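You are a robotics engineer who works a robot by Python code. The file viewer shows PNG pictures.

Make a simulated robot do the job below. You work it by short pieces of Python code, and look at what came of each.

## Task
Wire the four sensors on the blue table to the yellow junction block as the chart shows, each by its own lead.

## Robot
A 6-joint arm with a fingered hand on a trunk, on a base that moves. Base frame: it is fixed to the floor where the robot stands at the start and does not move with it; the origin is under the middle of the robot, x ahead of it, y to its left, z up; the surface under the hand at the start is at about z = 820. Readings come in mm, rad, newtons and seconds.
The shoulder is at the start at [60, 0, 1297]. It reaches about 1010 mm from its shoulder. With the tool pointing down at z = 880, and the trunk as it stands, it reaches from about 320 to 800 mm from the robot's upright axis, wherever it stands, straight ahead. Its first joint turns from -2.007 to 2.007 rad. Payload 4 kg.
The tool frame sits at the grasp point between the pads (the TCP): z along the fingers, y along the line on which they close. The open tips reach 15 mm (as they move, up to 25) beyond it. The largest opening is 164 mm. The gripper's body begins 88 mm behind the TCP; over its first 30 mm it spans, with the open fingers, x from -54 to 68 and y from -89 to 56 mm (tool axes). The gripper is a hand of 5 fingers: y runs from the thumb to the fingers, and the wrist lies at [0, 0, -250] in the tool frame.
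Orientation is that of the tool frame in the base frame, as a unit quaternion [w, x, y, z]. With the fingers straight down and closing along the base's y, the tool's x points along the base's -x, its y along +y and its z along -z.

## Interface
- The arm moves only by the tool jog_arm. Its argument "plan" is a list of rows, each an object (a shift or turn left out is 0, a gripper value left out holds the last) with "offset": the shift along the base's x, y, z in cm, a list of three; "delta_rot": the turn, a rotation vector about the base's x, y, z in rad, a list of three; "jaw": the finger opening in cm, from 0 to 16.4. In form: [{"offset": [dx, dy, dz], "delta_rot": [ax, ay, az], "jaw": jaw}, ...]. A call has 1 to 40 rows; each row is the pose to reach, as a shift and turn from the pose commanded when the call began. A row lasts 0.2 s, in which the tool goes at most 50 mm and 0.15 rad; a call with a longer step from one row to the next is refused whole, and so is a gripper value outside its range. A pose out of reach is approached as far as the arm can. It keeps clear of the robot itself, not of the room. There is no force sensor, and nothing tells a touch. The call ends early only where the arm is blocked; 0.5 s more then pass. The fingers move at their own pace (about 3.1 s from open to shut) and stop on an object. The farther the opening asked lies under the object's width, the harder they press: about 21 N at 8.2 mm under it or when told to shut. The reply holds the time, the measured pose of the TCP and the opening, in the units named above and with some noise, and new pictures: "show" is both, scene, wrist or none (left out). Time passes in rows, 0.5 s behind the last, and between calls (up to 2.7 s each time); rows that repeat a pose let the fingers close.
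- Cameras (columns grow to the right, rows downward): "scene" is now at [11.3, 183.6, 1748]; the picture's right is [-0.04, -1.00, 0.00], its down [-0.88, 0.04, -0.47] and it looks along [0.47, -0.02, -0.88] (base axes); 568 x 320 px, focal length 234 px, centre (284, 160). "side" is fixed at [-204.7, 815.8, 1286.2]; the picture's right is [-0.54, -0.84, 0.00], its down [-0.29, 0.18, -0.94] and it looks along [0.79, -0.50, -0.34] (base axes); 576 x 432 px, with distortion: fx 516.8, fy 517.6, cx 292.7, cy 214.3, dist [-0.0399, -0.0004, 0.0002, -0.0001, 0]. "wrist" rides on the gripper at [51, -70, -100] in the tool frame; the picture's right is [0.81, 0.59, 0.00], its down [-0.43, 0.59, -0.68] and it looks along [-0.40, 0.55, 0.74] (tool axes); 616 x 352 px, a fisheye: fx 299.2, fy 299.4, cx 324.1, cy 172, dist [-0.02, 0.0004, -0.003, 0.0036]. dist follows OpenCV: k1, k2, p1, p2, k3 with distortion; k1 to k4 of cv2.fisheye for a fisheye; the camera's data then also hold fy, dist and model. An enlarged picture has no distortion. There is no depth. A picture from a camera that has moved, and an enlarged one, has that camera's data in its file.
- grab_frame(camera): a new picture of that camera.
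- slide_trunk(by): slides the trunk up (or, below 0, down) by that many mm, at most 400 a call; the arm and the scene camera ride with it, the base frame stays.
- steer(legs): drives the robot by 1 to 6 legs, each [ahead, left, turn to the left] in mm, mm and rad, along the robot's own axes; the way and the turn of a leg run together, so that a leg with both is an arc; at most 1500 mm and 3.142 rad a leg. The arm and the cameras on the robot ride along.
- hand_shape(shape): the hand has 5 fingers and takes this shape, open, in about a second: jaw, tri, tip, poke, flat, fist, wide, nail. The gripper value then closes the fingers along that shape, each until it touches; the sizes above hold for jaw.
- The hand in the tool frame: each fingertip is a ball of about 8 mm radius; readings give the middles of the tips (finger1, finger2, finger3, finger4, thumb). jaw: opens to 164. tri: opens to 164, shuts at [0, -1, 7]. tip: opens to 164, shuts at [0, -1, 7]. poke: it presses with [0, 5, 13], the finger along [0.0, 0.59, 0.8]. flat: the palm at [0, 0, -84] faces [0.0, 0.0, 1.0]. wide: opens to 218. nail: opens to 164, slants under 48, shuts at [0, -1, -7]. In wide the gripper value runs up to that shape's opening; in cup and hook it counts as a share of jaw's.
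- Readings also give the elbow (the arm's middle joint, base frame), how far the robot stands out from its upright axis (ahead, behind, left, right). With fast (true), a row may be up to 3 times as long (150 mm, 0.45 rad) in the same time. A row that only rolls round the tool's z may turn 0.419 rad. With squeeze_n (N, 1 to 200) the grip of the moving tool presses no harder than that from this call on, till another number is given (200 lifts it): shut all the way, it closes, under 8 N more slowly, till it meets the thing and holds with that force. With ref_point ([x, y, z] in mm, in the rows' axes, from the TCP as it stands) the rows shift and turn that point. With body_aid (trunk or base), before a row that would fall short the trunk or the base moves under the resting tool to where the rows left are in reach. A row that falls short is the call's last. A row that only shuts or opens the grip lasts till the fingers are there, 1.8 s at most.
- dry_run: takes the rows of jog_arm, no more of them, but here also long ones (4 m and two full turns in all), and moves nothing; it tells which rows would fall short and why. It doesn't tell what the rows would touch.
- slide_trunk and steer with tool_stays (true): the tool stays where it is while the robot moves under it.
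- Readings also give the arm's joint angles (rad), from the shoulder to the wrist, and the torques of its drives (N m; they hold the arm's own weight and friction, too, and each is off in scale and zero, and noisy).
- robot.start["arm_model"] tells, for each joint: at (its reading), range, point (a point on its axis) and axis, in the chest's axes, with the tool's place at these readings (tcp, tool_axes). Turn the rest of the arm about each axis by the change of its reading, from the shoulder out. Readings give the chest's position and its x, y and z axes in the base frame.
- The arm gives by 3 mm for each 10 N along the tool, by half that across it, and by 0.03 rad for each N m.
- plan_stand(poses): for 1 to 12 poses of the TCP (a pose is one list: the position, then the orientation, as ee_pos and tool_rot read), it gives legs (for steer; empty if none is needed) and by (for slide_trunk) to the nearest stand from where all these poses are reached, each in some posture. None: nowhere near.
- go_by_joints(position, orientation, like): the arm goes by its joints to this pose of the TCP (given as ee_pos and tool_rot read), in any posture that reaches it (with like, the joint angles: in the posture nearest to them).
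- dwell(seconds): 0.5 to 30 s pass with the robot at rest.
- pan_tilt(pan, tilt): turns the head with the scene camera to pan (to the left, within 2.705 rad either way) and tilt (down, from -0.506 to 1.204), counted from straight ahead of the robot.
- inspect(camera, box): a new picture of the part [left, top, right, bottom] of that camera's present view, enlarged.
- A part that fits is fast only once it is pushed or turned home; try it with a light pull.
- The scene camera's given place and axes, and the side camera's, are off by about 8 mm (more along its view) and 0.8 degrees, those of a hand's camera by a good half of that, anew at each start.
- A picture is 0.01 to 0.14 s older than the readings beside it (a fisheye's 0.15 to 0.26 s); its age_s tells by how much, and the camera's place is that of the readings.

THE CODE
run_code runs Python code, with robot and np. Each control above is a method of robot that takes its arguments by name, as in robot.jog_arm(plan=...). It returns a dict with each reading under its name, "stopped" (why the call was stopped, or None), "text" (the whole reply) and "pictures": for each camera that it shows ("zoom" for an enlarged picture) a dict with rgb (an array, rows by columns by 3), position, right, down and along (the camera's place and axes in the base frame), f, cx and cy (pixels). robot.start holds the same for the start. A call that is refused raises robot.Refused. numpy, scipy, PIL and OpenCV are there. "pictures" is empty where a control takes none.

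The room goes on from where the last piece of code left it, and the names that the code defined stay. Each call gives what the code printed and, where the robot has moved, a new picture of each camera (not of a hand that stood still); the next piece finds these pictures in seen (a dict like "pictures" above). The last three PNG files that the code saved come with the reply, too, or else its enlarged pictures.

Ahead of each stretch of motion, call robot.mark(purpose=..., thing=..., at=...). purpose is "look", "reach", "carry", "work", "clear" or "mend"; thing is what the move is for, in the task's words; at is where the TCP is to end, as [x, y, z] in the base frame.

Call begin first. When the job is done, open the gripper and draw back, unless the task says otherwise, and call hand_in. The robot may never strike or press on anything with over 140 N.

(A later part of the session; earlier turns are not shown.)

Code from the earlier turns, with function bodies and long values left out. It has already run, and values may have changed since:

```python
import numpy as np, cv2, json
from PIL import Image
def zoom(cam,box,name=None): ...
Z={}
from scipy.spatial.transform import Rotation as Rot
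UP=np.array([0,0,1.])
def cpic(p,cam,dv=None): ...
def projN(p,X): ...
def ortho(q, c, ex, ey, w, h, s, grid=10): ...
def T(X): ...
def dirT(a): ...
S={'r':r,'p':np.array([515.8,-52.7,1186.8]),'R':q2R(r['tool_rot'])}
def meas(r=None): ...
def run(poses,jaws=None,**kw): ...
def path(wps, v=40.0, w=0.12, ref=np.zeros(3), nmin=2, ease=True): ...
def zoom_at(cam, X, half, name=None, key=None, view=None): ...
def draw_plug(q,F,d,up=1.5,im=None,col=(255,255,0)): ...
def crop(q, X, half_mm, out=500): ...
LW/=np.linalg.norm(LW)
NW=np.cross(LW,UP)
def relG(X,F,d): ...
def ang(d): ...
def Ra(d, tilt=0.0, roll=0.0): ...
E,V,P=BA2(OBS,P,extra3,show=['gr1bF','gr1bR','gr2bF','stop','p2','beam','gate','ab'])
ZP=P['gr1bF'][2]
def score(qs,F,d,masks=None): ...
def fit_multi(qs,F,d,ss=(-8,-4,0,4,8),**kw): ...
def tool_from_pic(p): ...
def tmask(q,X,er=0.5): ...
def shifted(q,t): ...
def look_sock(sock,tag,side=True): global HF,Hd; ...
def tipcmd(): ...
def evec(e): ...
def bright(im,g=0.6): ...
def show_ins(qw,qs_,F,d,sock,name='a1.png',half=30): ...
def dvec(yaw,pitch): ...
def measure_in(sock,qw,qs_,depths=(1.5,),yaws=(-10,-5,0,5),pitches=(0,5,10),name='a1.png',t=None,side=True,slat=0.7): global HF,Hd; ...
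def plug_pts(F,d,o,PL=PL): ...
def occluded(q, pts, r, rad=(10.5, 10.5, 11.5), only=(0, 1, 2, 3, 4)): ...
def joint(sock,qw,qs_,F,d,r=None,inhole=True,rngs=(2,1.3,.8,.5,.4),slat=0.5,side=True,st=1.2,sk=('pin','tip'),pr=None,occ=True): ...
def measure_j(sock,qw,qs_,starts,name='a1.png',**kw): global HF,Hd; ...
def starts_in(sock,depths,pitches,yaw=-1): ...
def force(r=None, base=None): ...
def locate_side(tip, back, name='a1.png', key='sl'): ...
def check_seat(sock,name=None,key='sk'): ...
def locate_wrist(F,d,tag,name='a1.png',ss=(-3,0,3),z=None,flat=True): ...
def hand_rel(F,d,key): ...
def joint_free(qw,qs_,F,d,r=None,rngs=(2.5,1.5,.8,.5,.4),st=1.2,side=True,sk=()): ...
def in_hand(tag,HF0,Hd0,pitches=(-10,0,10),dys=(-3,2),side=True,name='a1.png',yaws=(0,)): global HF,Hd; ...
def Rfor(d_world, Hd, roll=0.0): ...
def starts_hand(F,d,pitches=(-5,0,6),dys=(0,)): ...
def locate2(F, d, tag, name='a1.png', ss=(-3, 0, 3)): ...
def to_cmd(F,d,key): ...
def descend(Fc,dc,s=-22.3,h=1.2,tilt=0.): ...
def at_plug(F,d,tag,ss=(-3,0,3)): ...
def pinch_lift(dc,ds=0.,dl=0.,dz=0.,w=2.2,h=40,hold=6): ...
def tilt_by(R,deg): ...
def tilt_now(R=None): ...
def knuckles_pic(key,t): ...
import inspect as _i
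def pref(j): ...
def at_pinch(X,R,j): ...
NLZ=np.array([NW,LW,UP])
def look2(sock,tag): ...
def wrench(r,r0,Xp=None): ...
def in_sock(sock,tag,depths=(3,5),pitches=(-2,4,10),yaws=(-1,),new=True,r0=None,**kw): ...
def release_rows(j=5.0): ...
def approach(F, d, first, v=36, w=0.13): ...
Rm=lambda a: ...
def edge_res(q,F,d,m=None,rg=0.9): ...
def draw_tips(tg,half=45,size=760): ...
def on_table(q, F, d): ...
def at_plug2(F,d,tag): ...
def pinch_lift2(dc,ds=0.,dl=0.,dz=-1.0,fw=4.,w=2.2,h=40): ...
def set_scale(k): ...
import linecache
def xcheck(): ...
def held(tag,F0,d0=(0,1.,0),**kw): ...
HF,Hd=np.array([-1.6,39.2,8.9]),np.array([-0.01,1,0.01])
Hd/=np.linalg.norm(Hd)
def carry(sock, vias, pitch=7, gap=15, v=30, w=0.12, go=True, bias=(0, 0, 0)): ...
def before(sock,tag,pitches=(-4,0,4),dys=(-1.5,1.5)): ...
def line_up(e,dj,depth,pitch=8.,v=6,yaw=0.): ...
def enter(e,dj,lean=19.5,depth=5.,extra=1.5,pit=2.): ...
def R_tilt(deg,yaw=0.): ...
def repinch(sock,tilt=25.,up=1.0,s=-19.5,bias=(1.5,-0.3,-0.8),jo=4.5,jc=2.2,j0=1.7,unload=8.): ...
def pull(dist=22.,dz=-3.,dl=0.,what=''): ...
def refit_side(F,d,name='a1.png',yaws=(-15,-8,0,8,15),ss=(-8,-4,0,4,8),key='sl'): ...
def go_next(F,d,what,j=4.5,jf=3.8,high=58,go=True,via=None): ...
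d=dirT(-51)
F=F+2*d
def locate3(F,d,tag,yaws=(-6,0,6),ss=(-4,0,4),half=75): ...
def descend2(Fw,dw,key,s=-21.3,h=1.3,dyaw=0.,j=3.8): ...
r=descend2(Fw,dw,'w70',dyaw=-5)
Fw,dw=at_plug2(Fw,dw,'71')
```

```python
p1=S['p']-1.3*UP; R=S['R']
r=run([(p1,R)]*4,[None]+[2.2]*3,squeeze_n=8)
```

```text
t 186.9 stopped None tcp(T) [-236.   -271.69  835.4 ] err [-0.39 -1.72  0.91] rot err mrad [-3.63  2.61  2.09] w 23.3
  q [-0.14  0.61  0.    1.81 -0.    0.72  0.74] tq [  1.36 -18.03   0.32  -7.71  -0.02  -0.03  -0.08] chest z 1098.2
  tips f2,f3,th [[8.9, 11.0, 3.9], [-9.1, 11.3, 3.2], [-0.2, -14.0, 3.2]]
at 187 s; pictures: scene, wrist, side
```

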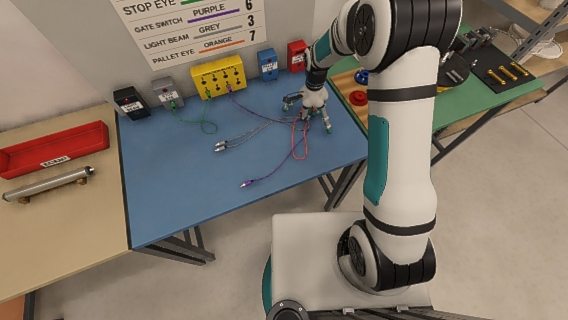

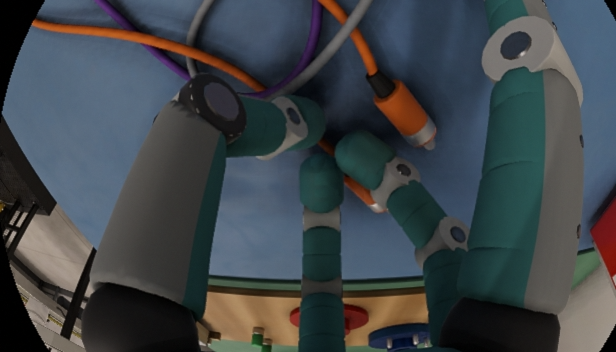

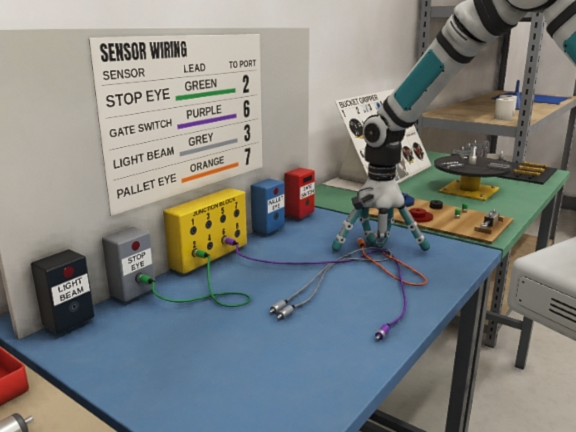

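```python
held('72',[1,38.5,8.5],[0.05,1,0],pitches=(-3,3),dys=(-3,0,3),yaws=(-3,3))
```

```text
score 26.4 in hand [-3.82 47.67 14.5 ] [ 0.23  0.87 -0.44] shift [-0.57 -1.03  5.25]
score 24.7 in hand [ 1.31 38.96  5.07] [ 0.22  0.93 -0.32] shift [-1.5  -0.27 -1.09]
score 23.1 in hand [ 6.65 26.09 -5.9 ] [ 0.02  1.   -0.02] shift [-0.27  0.02 -0.76]
tips rel plug [[-24.2, -21.8, 23.7], [-27.8, -4.3, 26.3], [-47.7, -19.5, 36.1]] plug [-208.94 -312.38  822.05] [-40.36  26.21]
at 187 s; pictures: a1.png
```

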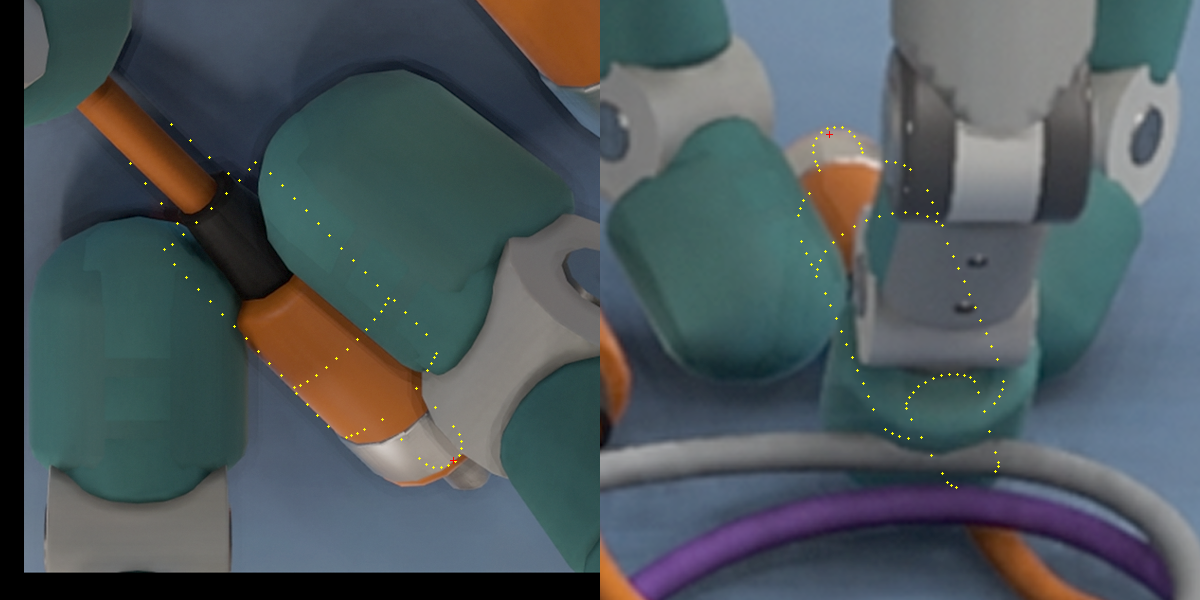

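```python
p0=S['p'].copy(); R0=S['R']
robot.mark(purpose='mend',thing='orange lead, first plug',at=p0.tolist())
r=run([(p0+1*UP,R0),(p0+3.5*UP,R0),(p0+7*UP,R0)],[4.0,None,None],squeeze_n=8)
```

```text
t 188.4 stopped None tcp(T) [-235.52 -271.01  839.4 ] err [ 0.08 -1.05 -2.09] rot err mrad [-4.56  4.38  2.09] w 44.6
  q [-0.13  0.6   0.    1.81 -0.    0.73  0.74] tq [  1.88 -17.91   0.31  -8.2   -0.01  -0.04  -0.06] chest z 1098.1
  tips f2,f3,th [[16.4, 23.0, 6.9], [-16.7, 23.5, 6.0], [-0.4, -32.9, 6.8]]
at 188 s; pictures: scene, wrist, side
```

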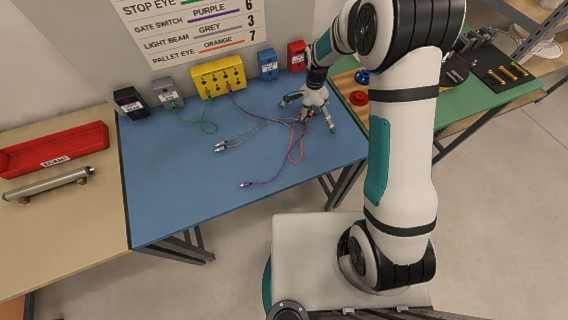

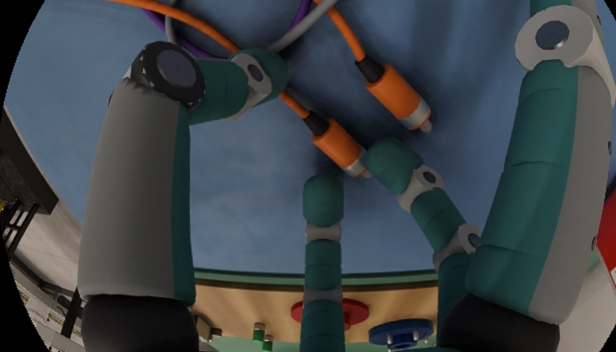

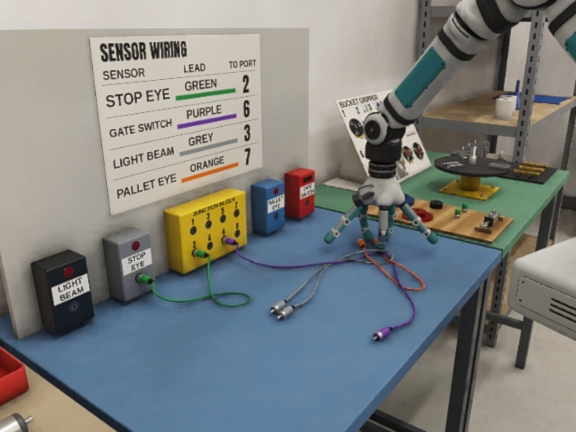

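```python
Fw,dw=locate3(Fw+3*dw,dw,'73',half=85); hand_rel(Fw,dw,'w73')
q=cpic(Z['w73'],'wrist'); im=ortho(q,Fw-45*dw-4*UP,np.cross(dw,UP),-dw,70,110,7,grid=10); Image.fromarray(bright(im,0.75)).save('a2.png')
```

```text
score 20 free dz 2.0
wrist [-212.83 -302.44  827.47] [-52.65   0.  ] rel guess [-7.34  2.3   0.  ] picture-command [-0.33 -2.28 -0.37] picture-reading [-0.41 -1.24  1.73]
tips rel plug (s,right,up) [[-14.3, -15.2, 6.6], [-15.3, 17.9, 7.8], [-70.9, -1.0, 6.9]] in hand [ 1.9  37.98 13.63] [ 0.05  1.   -0.  ]
at 188 s; pictures: a1.png, a2.png
```

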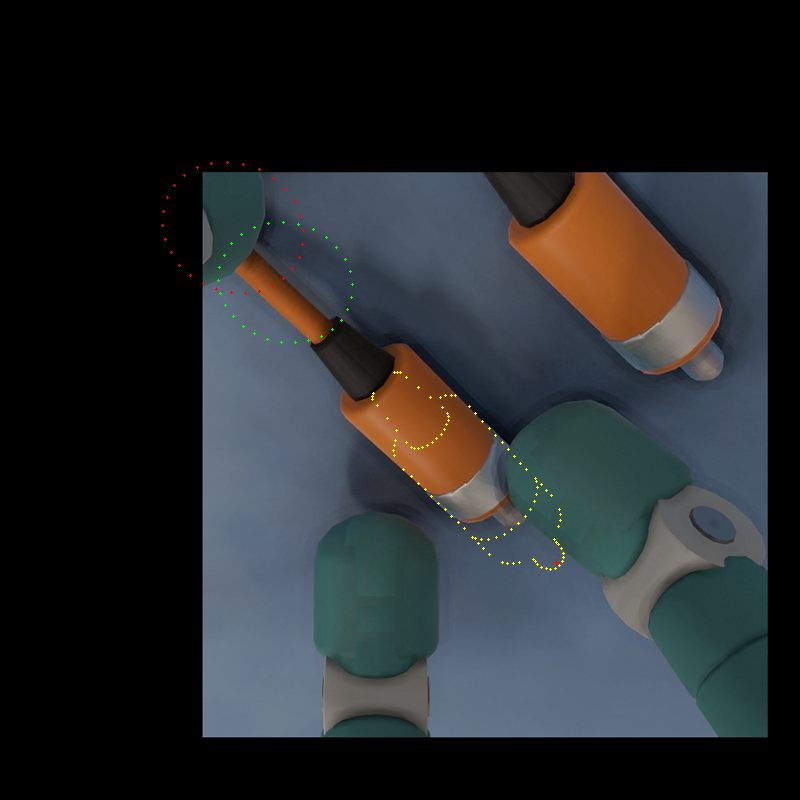

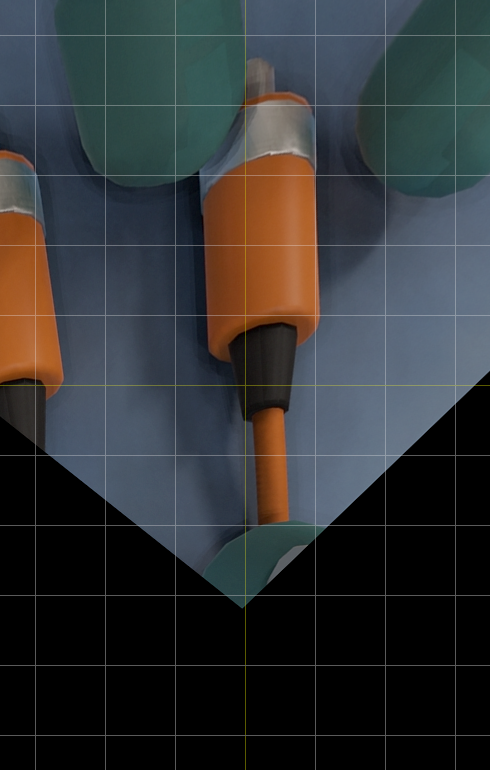

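```python
z=zoom('side',[345,222,425,282]); Image.fromarray(z['rgb']).resize((z['rgb'].shape[1]*2,z['rgb'].shape[0]*2),Image.BICUBIC).save('a1.png')
z=zoom('wrist',[170,0,380,150]); Image.fromarray(bright(z['rgb'],0.75)).resize((z['rgb'].shape[1]*2,z['rgb'].shape[0]*2),Image.BICUBIC).save('a2.png')
z=zoom('scene',[280,90,340,150]); Image.fromarray(z['rgb']).resize((z['rgb'].shape[1]*2,z['rgb'].shape[0]*2),Image.BICUBIC).save('a3.png')
print(wrench(S['r'],S['air']))
```

```text
(array([-0.36,  0.7 , -0.25]), array([-0.07, -1.1 ,  0.57, -0.02, -0.08, -0.02]))
at 188 s; pictures: a1.png, a2.png, a3.png
```

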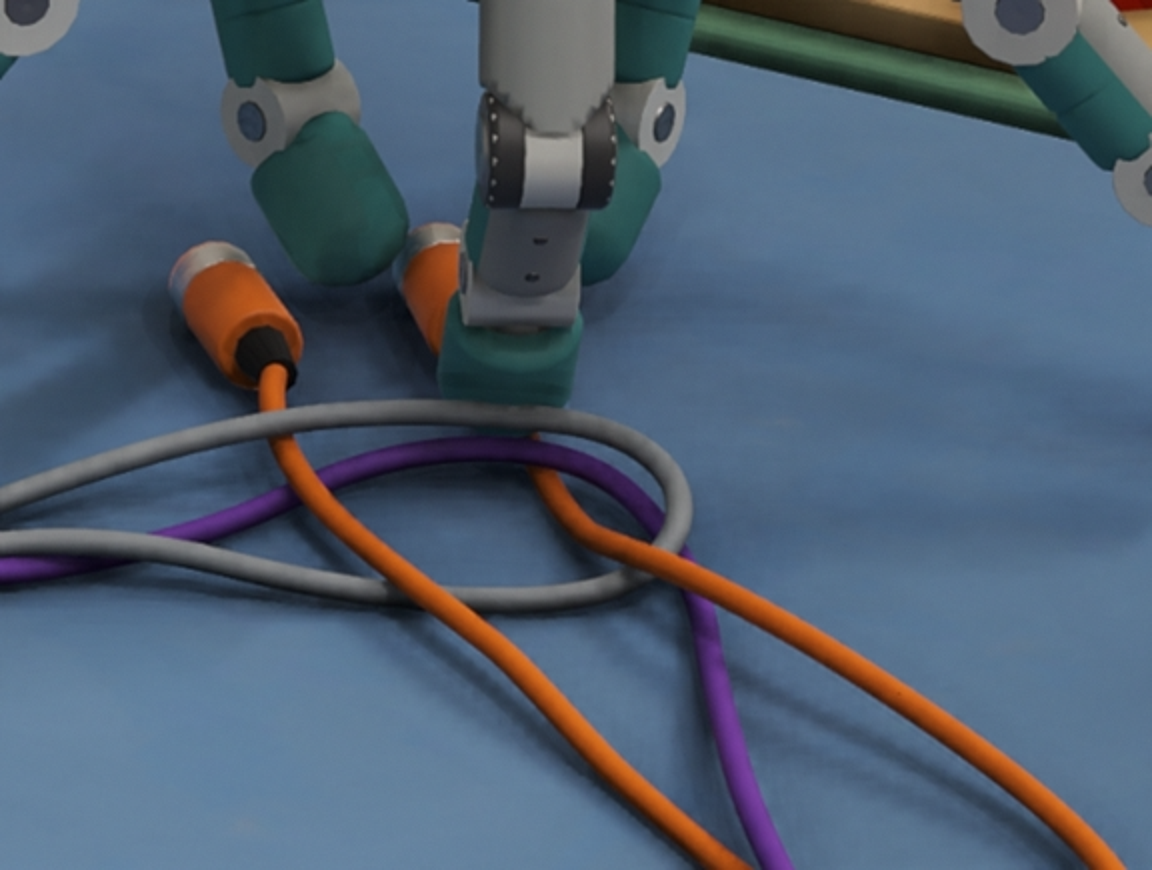

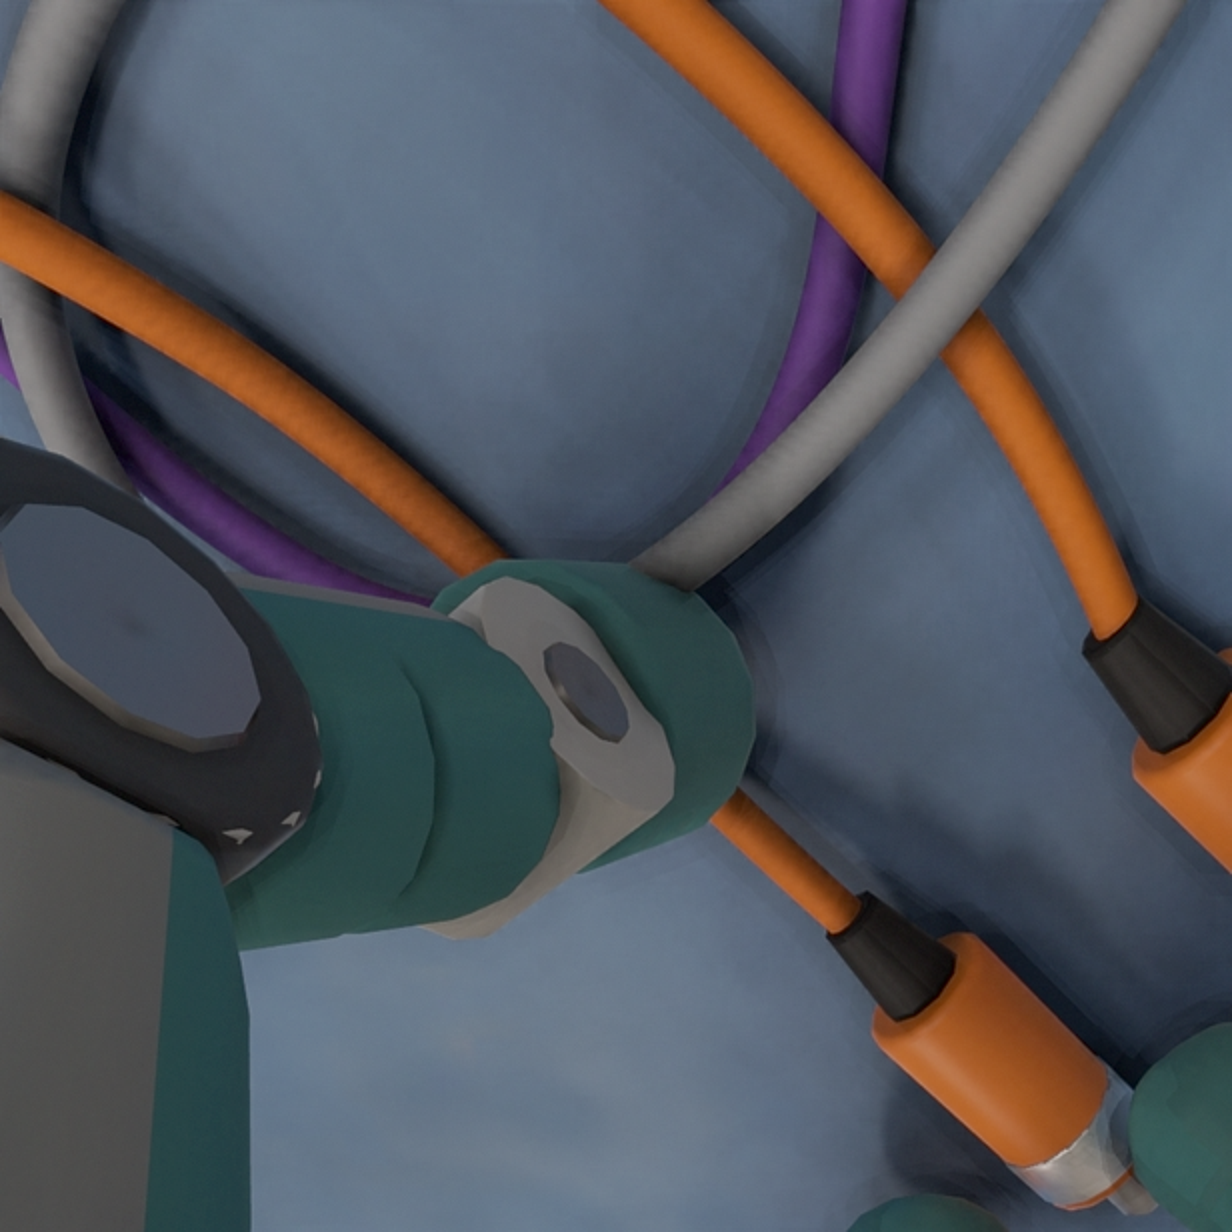

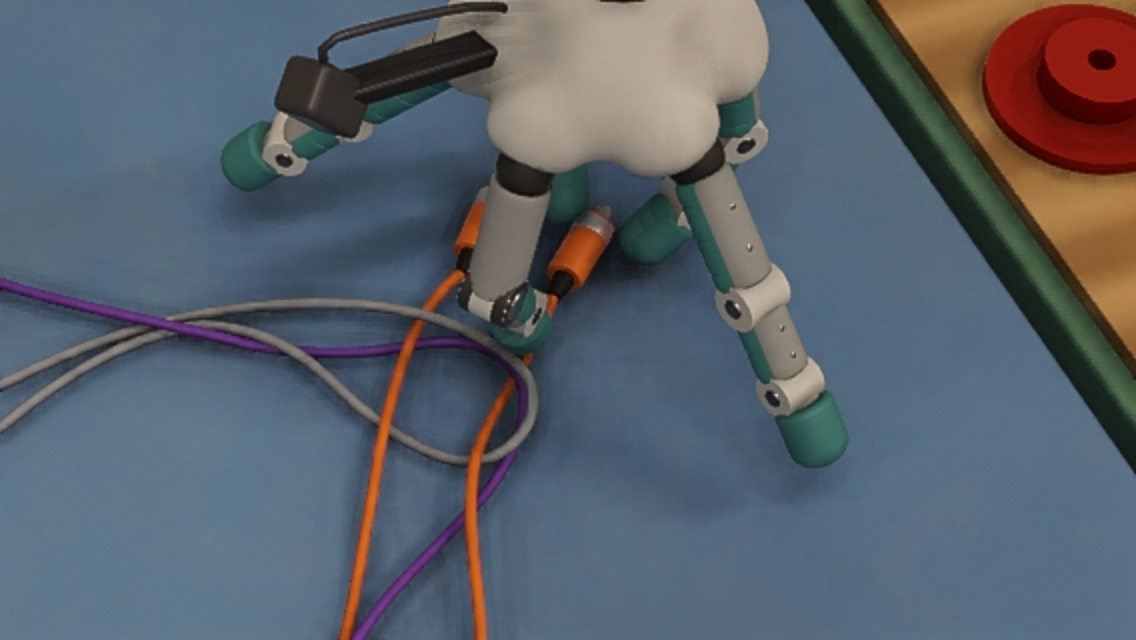

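```python
Fw,dw=locate3(Fw-13.5*dw,dw,'74',half=85,ss=(-3,0,3),yaws=(0,4))
pt,Rt=tool_from_pic(Z['w74']); hand_rel(Fw,dw,'w74')
```

```text
score 72 free dz 0.9
wrist [-220.18 -292.35  827.47] [-50.55   0.  ] rel guess [ 1.02 -0.28  0.  ] picture-command [-0.33 -2.28 -0.37] picture-reading [-0.41 -1.24  1.73]
tips rel plug (s,right,up) [[-1.3, -15.0, 6.6], [-3.5, 18.0, 7.8], [-58.4, -2.9, 6.9]] in hand [ 1.61 25.5  13.64] [ 0.08  1.   -0.  ]
at 188 s; pictures: a1.png
```

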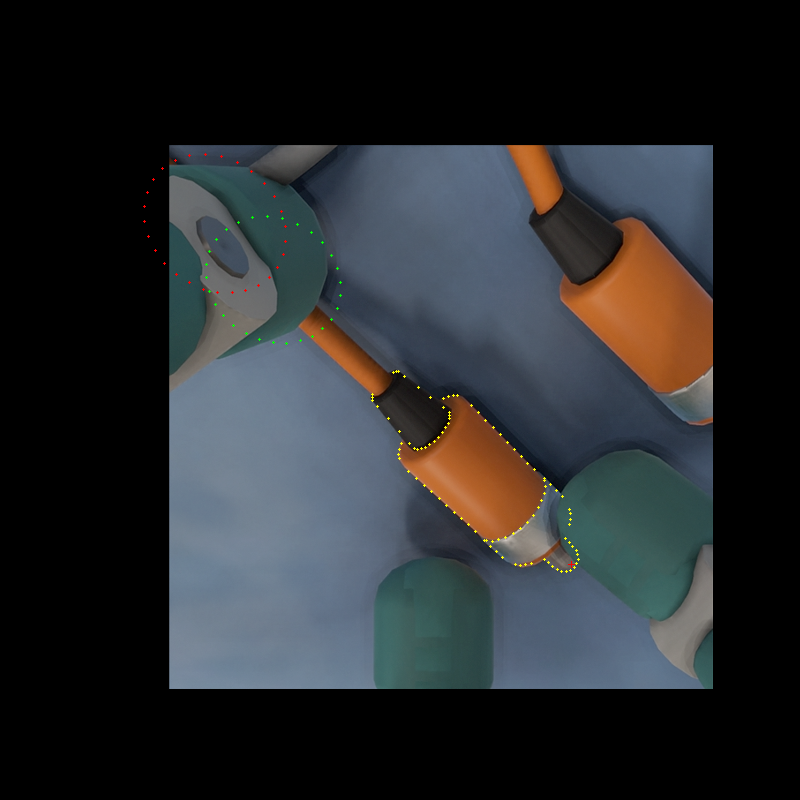

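```python
o=S['p']-0.5*(pt+meas()[0]); o[2]=0.6
dh=Rot.from_rotvec(UP*np.radians(-11)).apply(dw); R=Ra(dh,0); ref=pref(4.0)
X=Fw-19.3*dw+1.0*UP+o; X0=S['p']+S['R']@ref
Xm=0.5*(X0+X); Xm[2]=X0[2]+1.5
r=run(path([(Xm,Rot.from_rotvec(UP*np.radians(-4.5)).as_matrix()@S['R']),(X+5*UP,R),(X,R)],v=6,ref=ref)); print(wrench(r,S['air']))
```

```text
t 190.0 stopped None tcp(T) [-243.48 -255.36  836.5 ] err [-0.4   0.56  0.63] rot err mrad [-0.83  1.82  2.73] w 41.1
  q [-0.16  0.59  0.    1.85  0.    0.71  0.86] tq [  0.9  -14.55   0.16  -7.45   0.18  -0.63   0.  ] chest z 1098.7
  tips f2,f3,th [[16.4, 23.0, 6.9], [-16.1, 22.4, 6.6], [0.5, -27.6, 5.6]]
(array([ 2.38,  1.59, -7.57]), array([-0.28, -0.92,  0.49, -0.09, -0.07,  0.07]))
at 190 s; pictures: scene, wrist, side
```

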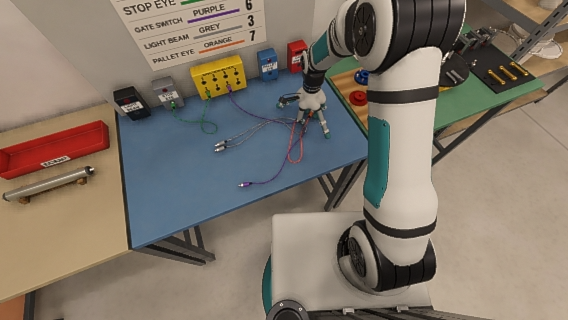

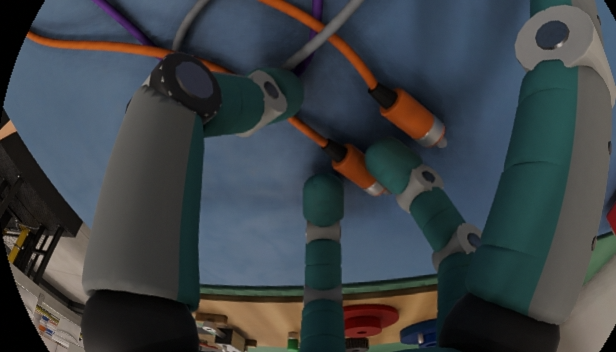

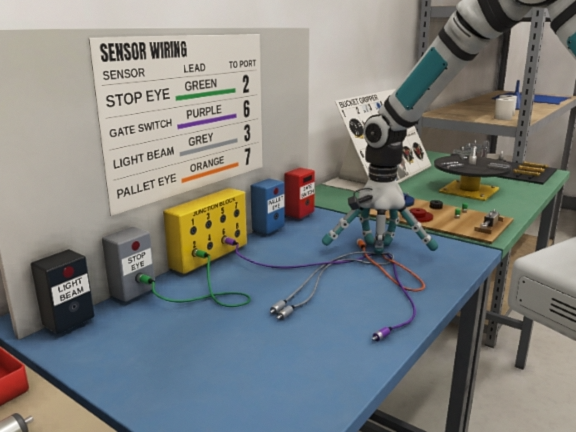

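```python
Fw,dw=at_plug2(Fw,dw,'75')
```

```text
score 57 free dz 0.4
tips rel plug (s,right,up) [[-14.6, -14.9, 3.5], [-21.5, 16.9, 3.8], [-67.4, -9.0, 5.0]] in hand [ 4.62 40.25 10.3 ] [ 0.19  0.98 -0.  ]
reading: tips rel side estimate [[-17.7, -17.3, 2.1], [-24.4, 14.5, 2.4], [-70.4, -11.2, 3.5]]
at 190 s; pictures: a1.png
```

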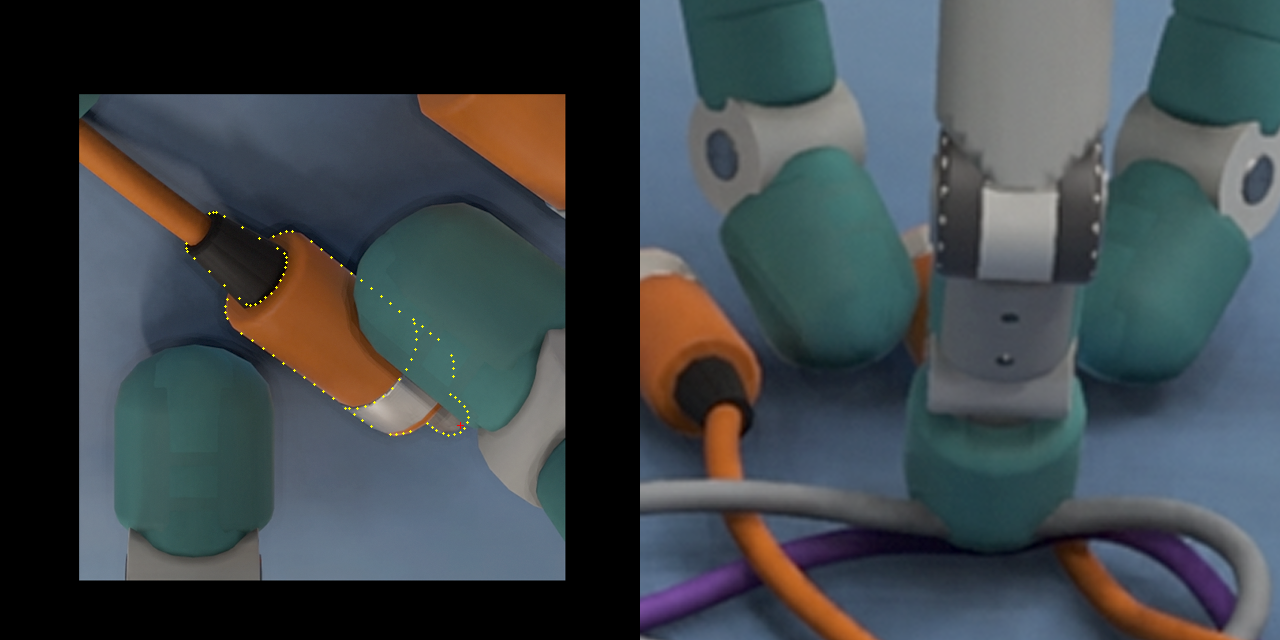

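```python
ref=pref(4.0); X0=S['p']+S['R']@ref; dh=S['R'][:,1].copy()
R1=Ra(dh,np.radians(-5)); Rh=Ra(dh,np.radians(-2.8))
X1=X0-0.2*UP-0.5*dh
poses=[(X0-Rh@ref,Rh),(X1-R1@ref,R1),(X1-R1@ref,R1),(X1-R1@ref,R1)]
r=run(poses,[None,None,2.2,2.2],squeeze_n=4); print(wrench(r,S['air']))
```

```text
t 192.6 stopped None tcp(T) [-243.29 -256.29  837.8 ] err [-0.3  -0.21  0.19] rot err mrad [ 3.58 -1.11  3.42] w 23.1
  q [-0.13  0.62  0.    1.8   0.09  0.79  0.77] tq [  1.75 -18.28   0.3   -8.1    0.01   0.     0.03] chest z 1097.2
  tips f2,f3,th [[13.1, 14.1, 5.9], [-12.3, 13.7, 5.8], [-0.5, -16.8, 4.5]]
(array([-0.5 ,  0.88,  0.04]), array([-0.13, -1.36,  0.67, -0.02, -0.1 ,  0.07]))
at 193 s; pictures: scene, wrist, side
```

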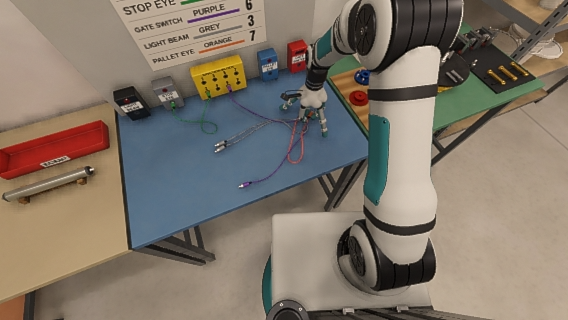

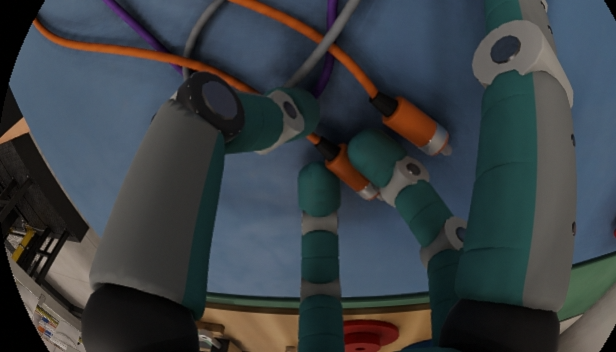

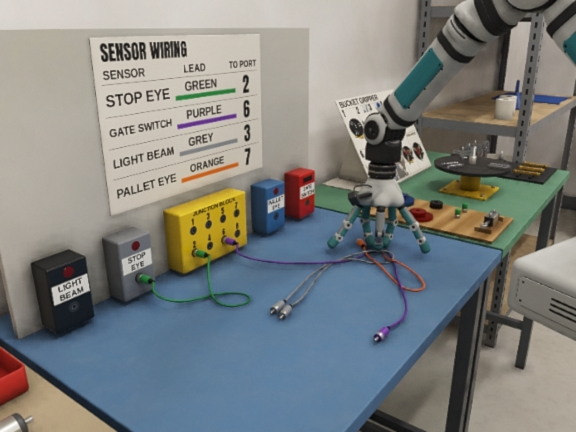

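```python
held('76',[2,36,7],[0.1,1,-0.08],pitches=(-3,3),dys=(-3,0,3),yaws=(-4,4),side=False)
```

```text
score 47.6 in hand [ 2.7  36.66  7.16] [ 0.18  0.99 -0.08] shift [-0.  0.  0.]
score 47.5 in hand [ 2.68 36.64  7.21] [ 0.18  0.99 -0.08] shift [-0.    0.01  0.01]
score 47.5 in hand [ 2.72 36.64  7.13] [ 0.18  0.99 -0.08] shift [-0.  0.  0.]
tips rel plug [[-20.3, -14.2, 3.1], [-25.3, 10.7, 3.2], [-53.2, -6.3, 7.0]] plug [-222.14 -286.74  828.11] [-51.15  -0.36]
at 193 s; pictures: a1.png
```

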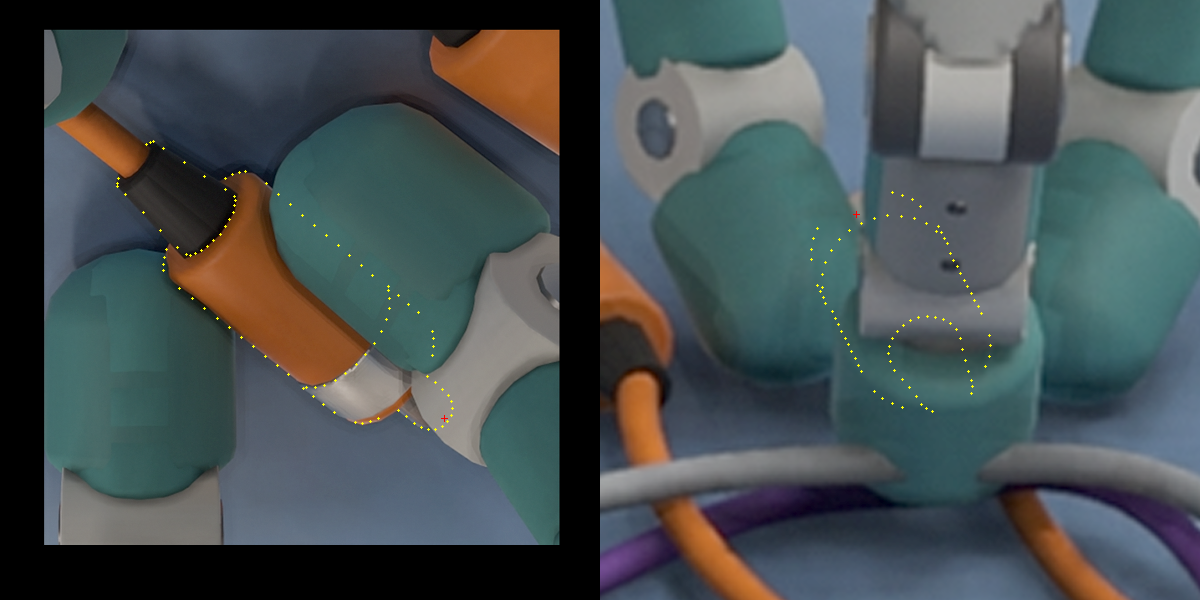

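```python
robot.mark(purpose='carry',thing='orange plug to the pallet eye',at=(P['pallet']-63*NW+10*UP).tolist())
ref=pref(2.2); X0=S['p']+S['R']@ref; dh=S['R'][:,1].copy(); dh[2]=0
R1=Ra(Rot.from_rotvec(UP*np.radians(10)).apply(dh),np.radians(-3))
poses=path([(X0+6*dirT(-50)+8*UP,S['R']),(X0+45*dirT(-38)+38*UP,R1)],v=11,ref=ref); print(len(poses))
r=run(poses)
```

```text
7
t 195.0 stopped None tcp(T) [-209.92 -286.11  874.5 ] err [-0.09 -1.14 -0.59] rot err mrad [ 0.02  4.88 -5.24] w 21.7
  q [-0.1   0.63  0.    1.66  0.04  0.9   0.61] tq [  1.03 -19.12  -0.26  -9.17  -0.06  -0.13   0.03] chest z 1097.2
  tips f2,f3,th [[11.5, 16.1, 7.4], [-12.8, 14.5, 6.9], [-0.3, -19.3, 7.8]]
at 195 s; pictures: scene, wrist, side
```

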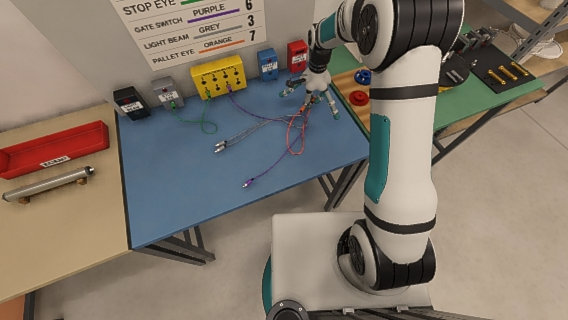

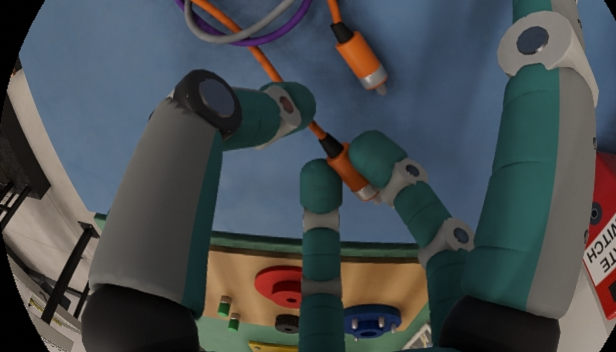

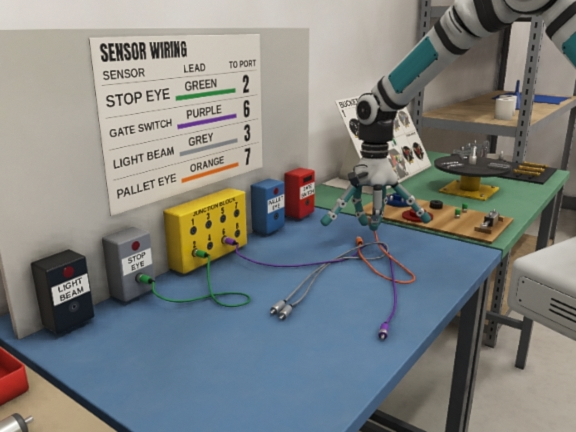

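```python
held('77',[2,37.5,8],[0.12,1,-0.06],pitches=(-5,0,5),dys=(-2,2),yaws=(-5,4),side=False)
```

```text
score 51.0 in hand [ 0.01 37.41  6.3 ] [ 0.05  1.   -0.13] shift [ 0.  0. -0.]
score 51.0 in hand [ 0.02 37.41  6.3 ] [ 0.05  1.   -0.13] shift [ 0. -0. -0.]
score 50.9 in hand [-0.   37.43  6.33] [ 0.05  1.   -0.13] shift [ 0.   -0.   -0.01]
tips rel plug [[-20.8, -12.6, 1.7], [-23.6, 11.6, 2.6], [-56.8, -2.7, 6.1]] plug [-186.2  -314.15  865.53] [-48.68   4.35]
at 195 s; pictures: a1.png
```

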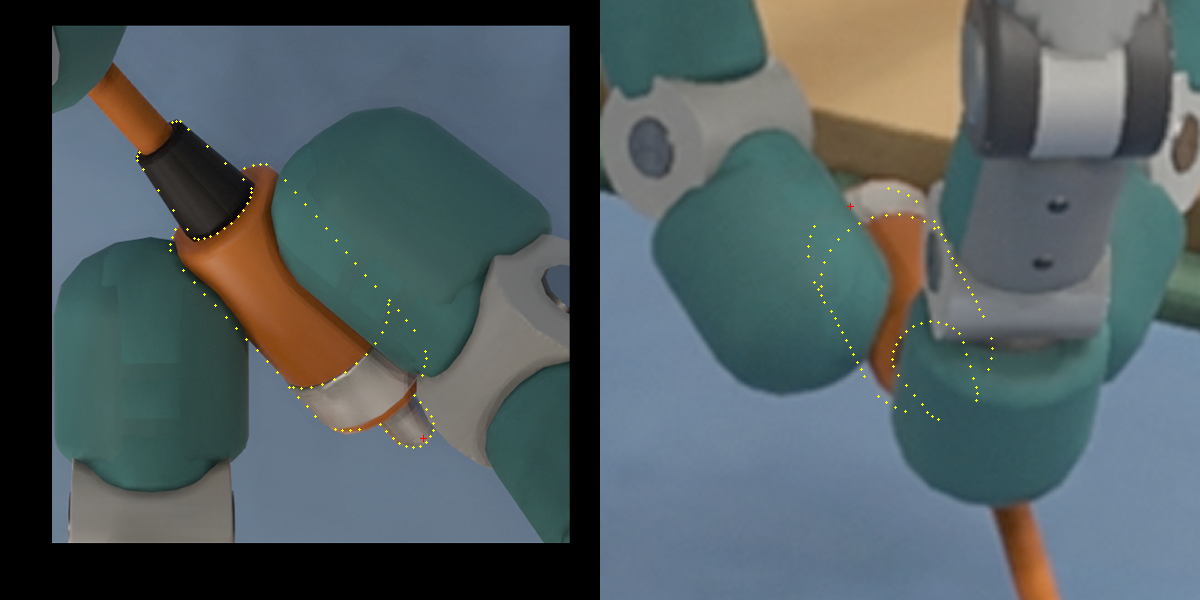

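```python
Hd=Hd/np.linalg.norm(Hd)
poses=carry('pallet',[(-135,-315,905,0.35),(-85,-255,915,0.85)],pitch=15.5,go=False,v=22,bias=(1,-0.5,-1.5))
r=run(poses,squeeze_n=4)
```

```text
15 rows; q min [-0.29  0.62  0.    1.27  0.02  0.81 -0.05] max [-0.11  0.86  0.    1.64  0.04  0.94  0.58] step [0.02 0.04 0.   0.06 0.   0.03 0.11]
knuckles [-18.53 -26.31 -36.76]
[[-173.0, -322.0, 875.0], [-162.0, -323.0, 885.0], [-150.0, -321.0, 896.0], [-138.0, -317.0, 904.0], [-126.0, -309.0, 908.0], [-113.0, -294.0, 911.0], [-100.0, -275.0, 914.0], [-87.0, -258.0, 915.0], [-76.0, -242.0, 910.0], [-67.0, -225.0, 897.0], [-58.0, -212.0, 883.0], [-50.0, -203.0, 873.0], [-40.0, -199.0, 870.0], [-27.0, -199.0, 868.0], [-16.0, -200.0, 867.0]]
t 198.7 stopped None tcp(T) [ -63.59 -199.06  865.8 ] err [ 0.29 -0.52  0.12] rot err mrad [-0.91 -0.65 -1.89] w 22.5
  q [-0.29  0.86  0.    1.28  0.02  0.87 -0.04] tq [  1.79 -23.62   0.24  -9.79   0.09  -0.3   -0.19] chest z 1097.3
  tips f2,f3,th [[10.7, 15.3, 5.8], [-11.4, 16.2, 7.8], [-0.3, -19.3, 7.8]]
at 199 s; pictures: scene, wrist, side
```

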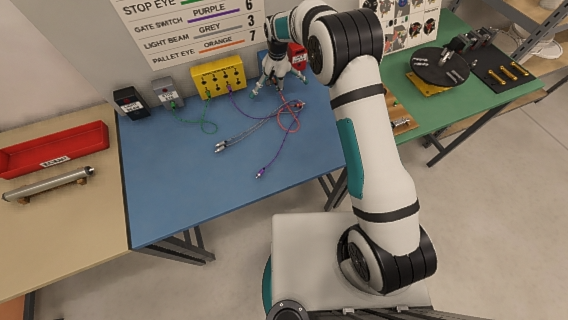

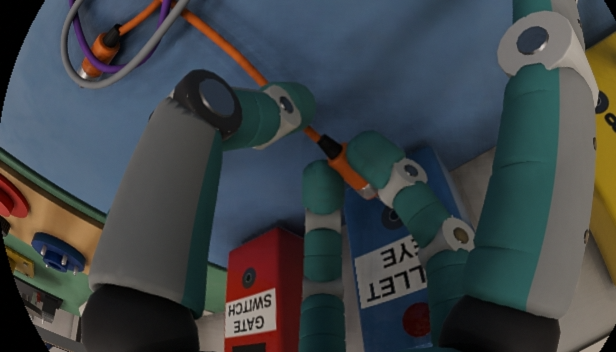

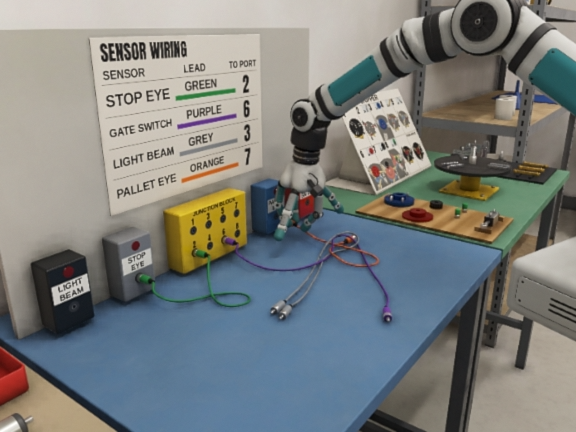

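```python
e,dj,t=before('pallet','78',pitches=(-5,0,5))
```

```text
score 85.9 tip-socket [-15.26   4.58   1.82] yaw,pitch [ 7.82 17.01] cam shift [ 5.37 -4.24 -4.89]
score 85.8 tip-socket [-15.27   4.52   1.92] yaw,pitch [ 7.76 17.15] cam shift [ 5.44 -4.3  -4.95]
score 85.5 tip-socket [-15.28   4.52   1.9 ] yaw,pitch [ 7.72 17.09] cam shift [ 5.4  -4.26 -4.91]
in hand [ 5.69 33.72  0.43] [ 0.18  0.97 -0.16]
tips rel plug [[-17.8, 8.3, -2.5], [-21.3, -13.6, -4.0]] knuckles [-12.66 -21.35 -32.72] tilt 7.8 true-cmd [ 5.05 -3.03 -5.27]
at 199 s; pictures: a1.png
```

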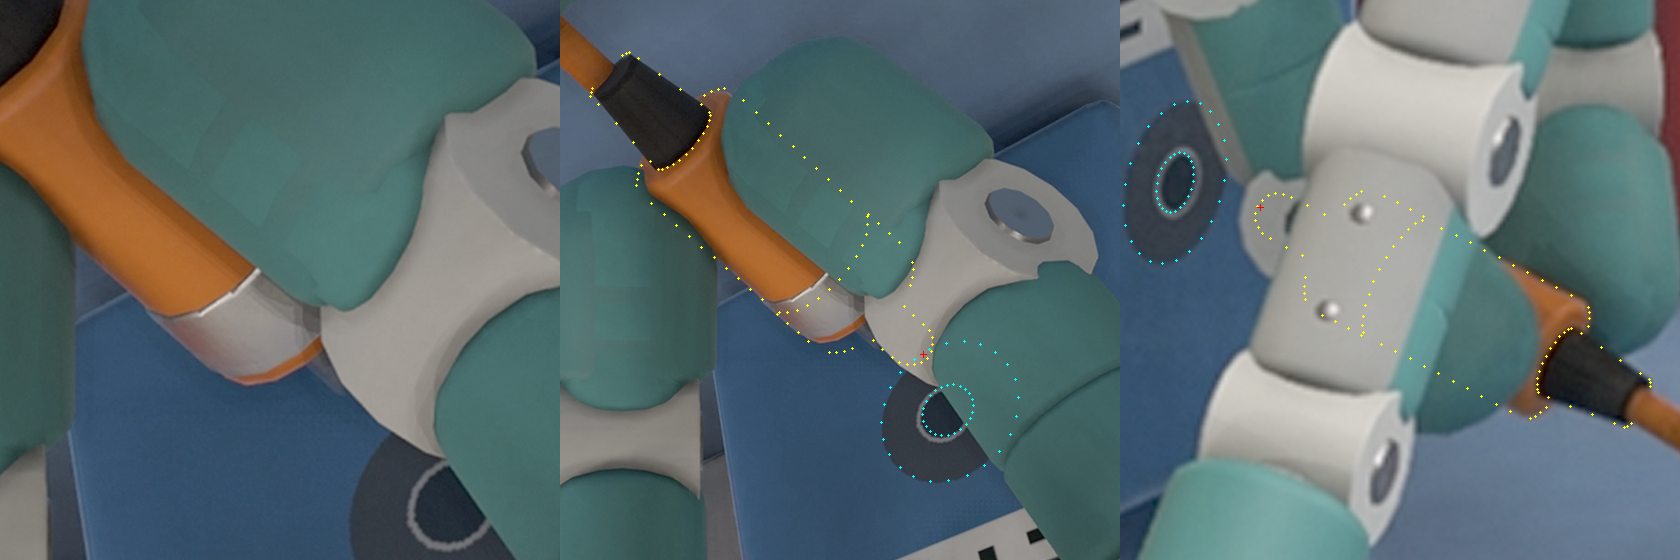

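```python
src=_i.getsource(joint)
src=src.replace("res+=[(t+x[5:])/st,x[:5]/10]","res+=[np.tile((t+x[5:]-T0)/st/5,25),x[:5]/10]").replace("def joint(","def joint(")
src=src.replace("X=P[sock]; t=np.zeros(3);","X=P[sock]; T0=S.get('t0',np.zeros(3)); t=T0.copy();")
exec(src); linecache.cache['joint_src']=(len(src),None,src.splitlines(True),'joint_src'); JSRC=src
def set_t0(key):
    # expected shift: mean of reading and command, relative to the picture's pose, plus the usual offset
    pt,Rt=tool_from_pic(Z[key]); S['t0']=0.5*(meas()[0]-pt)*1.0+evec((1.2,-0.3,-0.3))
def before(sock,tag,pitches=(-4,0,4),dys=(-1.5,1.5),new=True,yaws=(0,),**kw):
    global HF,Hd
    if new: look_sock(sock,tag)
    pt,Rt=tool_from_pic(Z['w'+tag]); set_t0('w'+tag); F=pt+S['t0']+Rt@HF; d=Rt@Hd; qw,qs_=cpic(Z['w'+tag],'wrist'),cpic(Z['s'+tag],'side')
    st=[]
    for y_ in yaws:
        d1=Rot.from_rotvec(UP*np.radians(y_)).apply(d); st+=starts_hand(F-23*d+23*d1,d1,pitches,dys)
    st=[(F_+0*d_,d_) for F_,d_ in st]
    e,dj,t=measure_j(sock,qw,qs_,st,inhole=False,st=1.0,**kw)
    print('tips rel plug',[relG(np.array(S['r']['fingertips'][i])*[-1,1,-1],HF*[-1,1,-1],Hd*[-1,1,-1]).round(1).tolist() for i in (1,2)],'knuckles',knuckles_pic('w'+tag,t),'tilt',round(tilt_now(),1),'true-cmd',NLZ@(pt+t-S['p']))
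    S['free']=S['r']; return e,dj,t
HF,Hd=np.array([3,37.,5.5]),np.array([0.17,0.97,-0.14]); Hd/=np.linalg.norm(Hd)
try: e,dj,t=before('pallet','78',new=False,pitches=(-3,0,3),dys=(-1.5,0.5))
except Exception as ex: print(repr(ex))
```

```text
score 73.7 tip-socket [-14.64   2.96   0.97] yaw,pitch [ 5.96 15.9 ] cam shift [ 1.57 -2.14 -0.2 ]
score 73.7 tip-socket [-14.61   2.93   0.93] yaw,pitch [ 5.95 15.88] cam shift [ 1.59 -2.16 -0.22]
score 73.7 tip-socket [-14.62   2.96   0.94] yaw,pitch [ 5.97 15.89] cam shift [ 1.6  -2.16 -0.24]
in hand [ 2.43 37.47  6.31] [ 0.15  0.98 -0.14]
tips rel plug [[-20.4, -11.6, 3.4], [-23.1, 10.4, 1.8]] knuckles [-16.46 -25.15 -36.52] tilt 7.8 true-cmd [ 1.25 -0.93 -0.58]
at 199 s; pictures: a1.png
```

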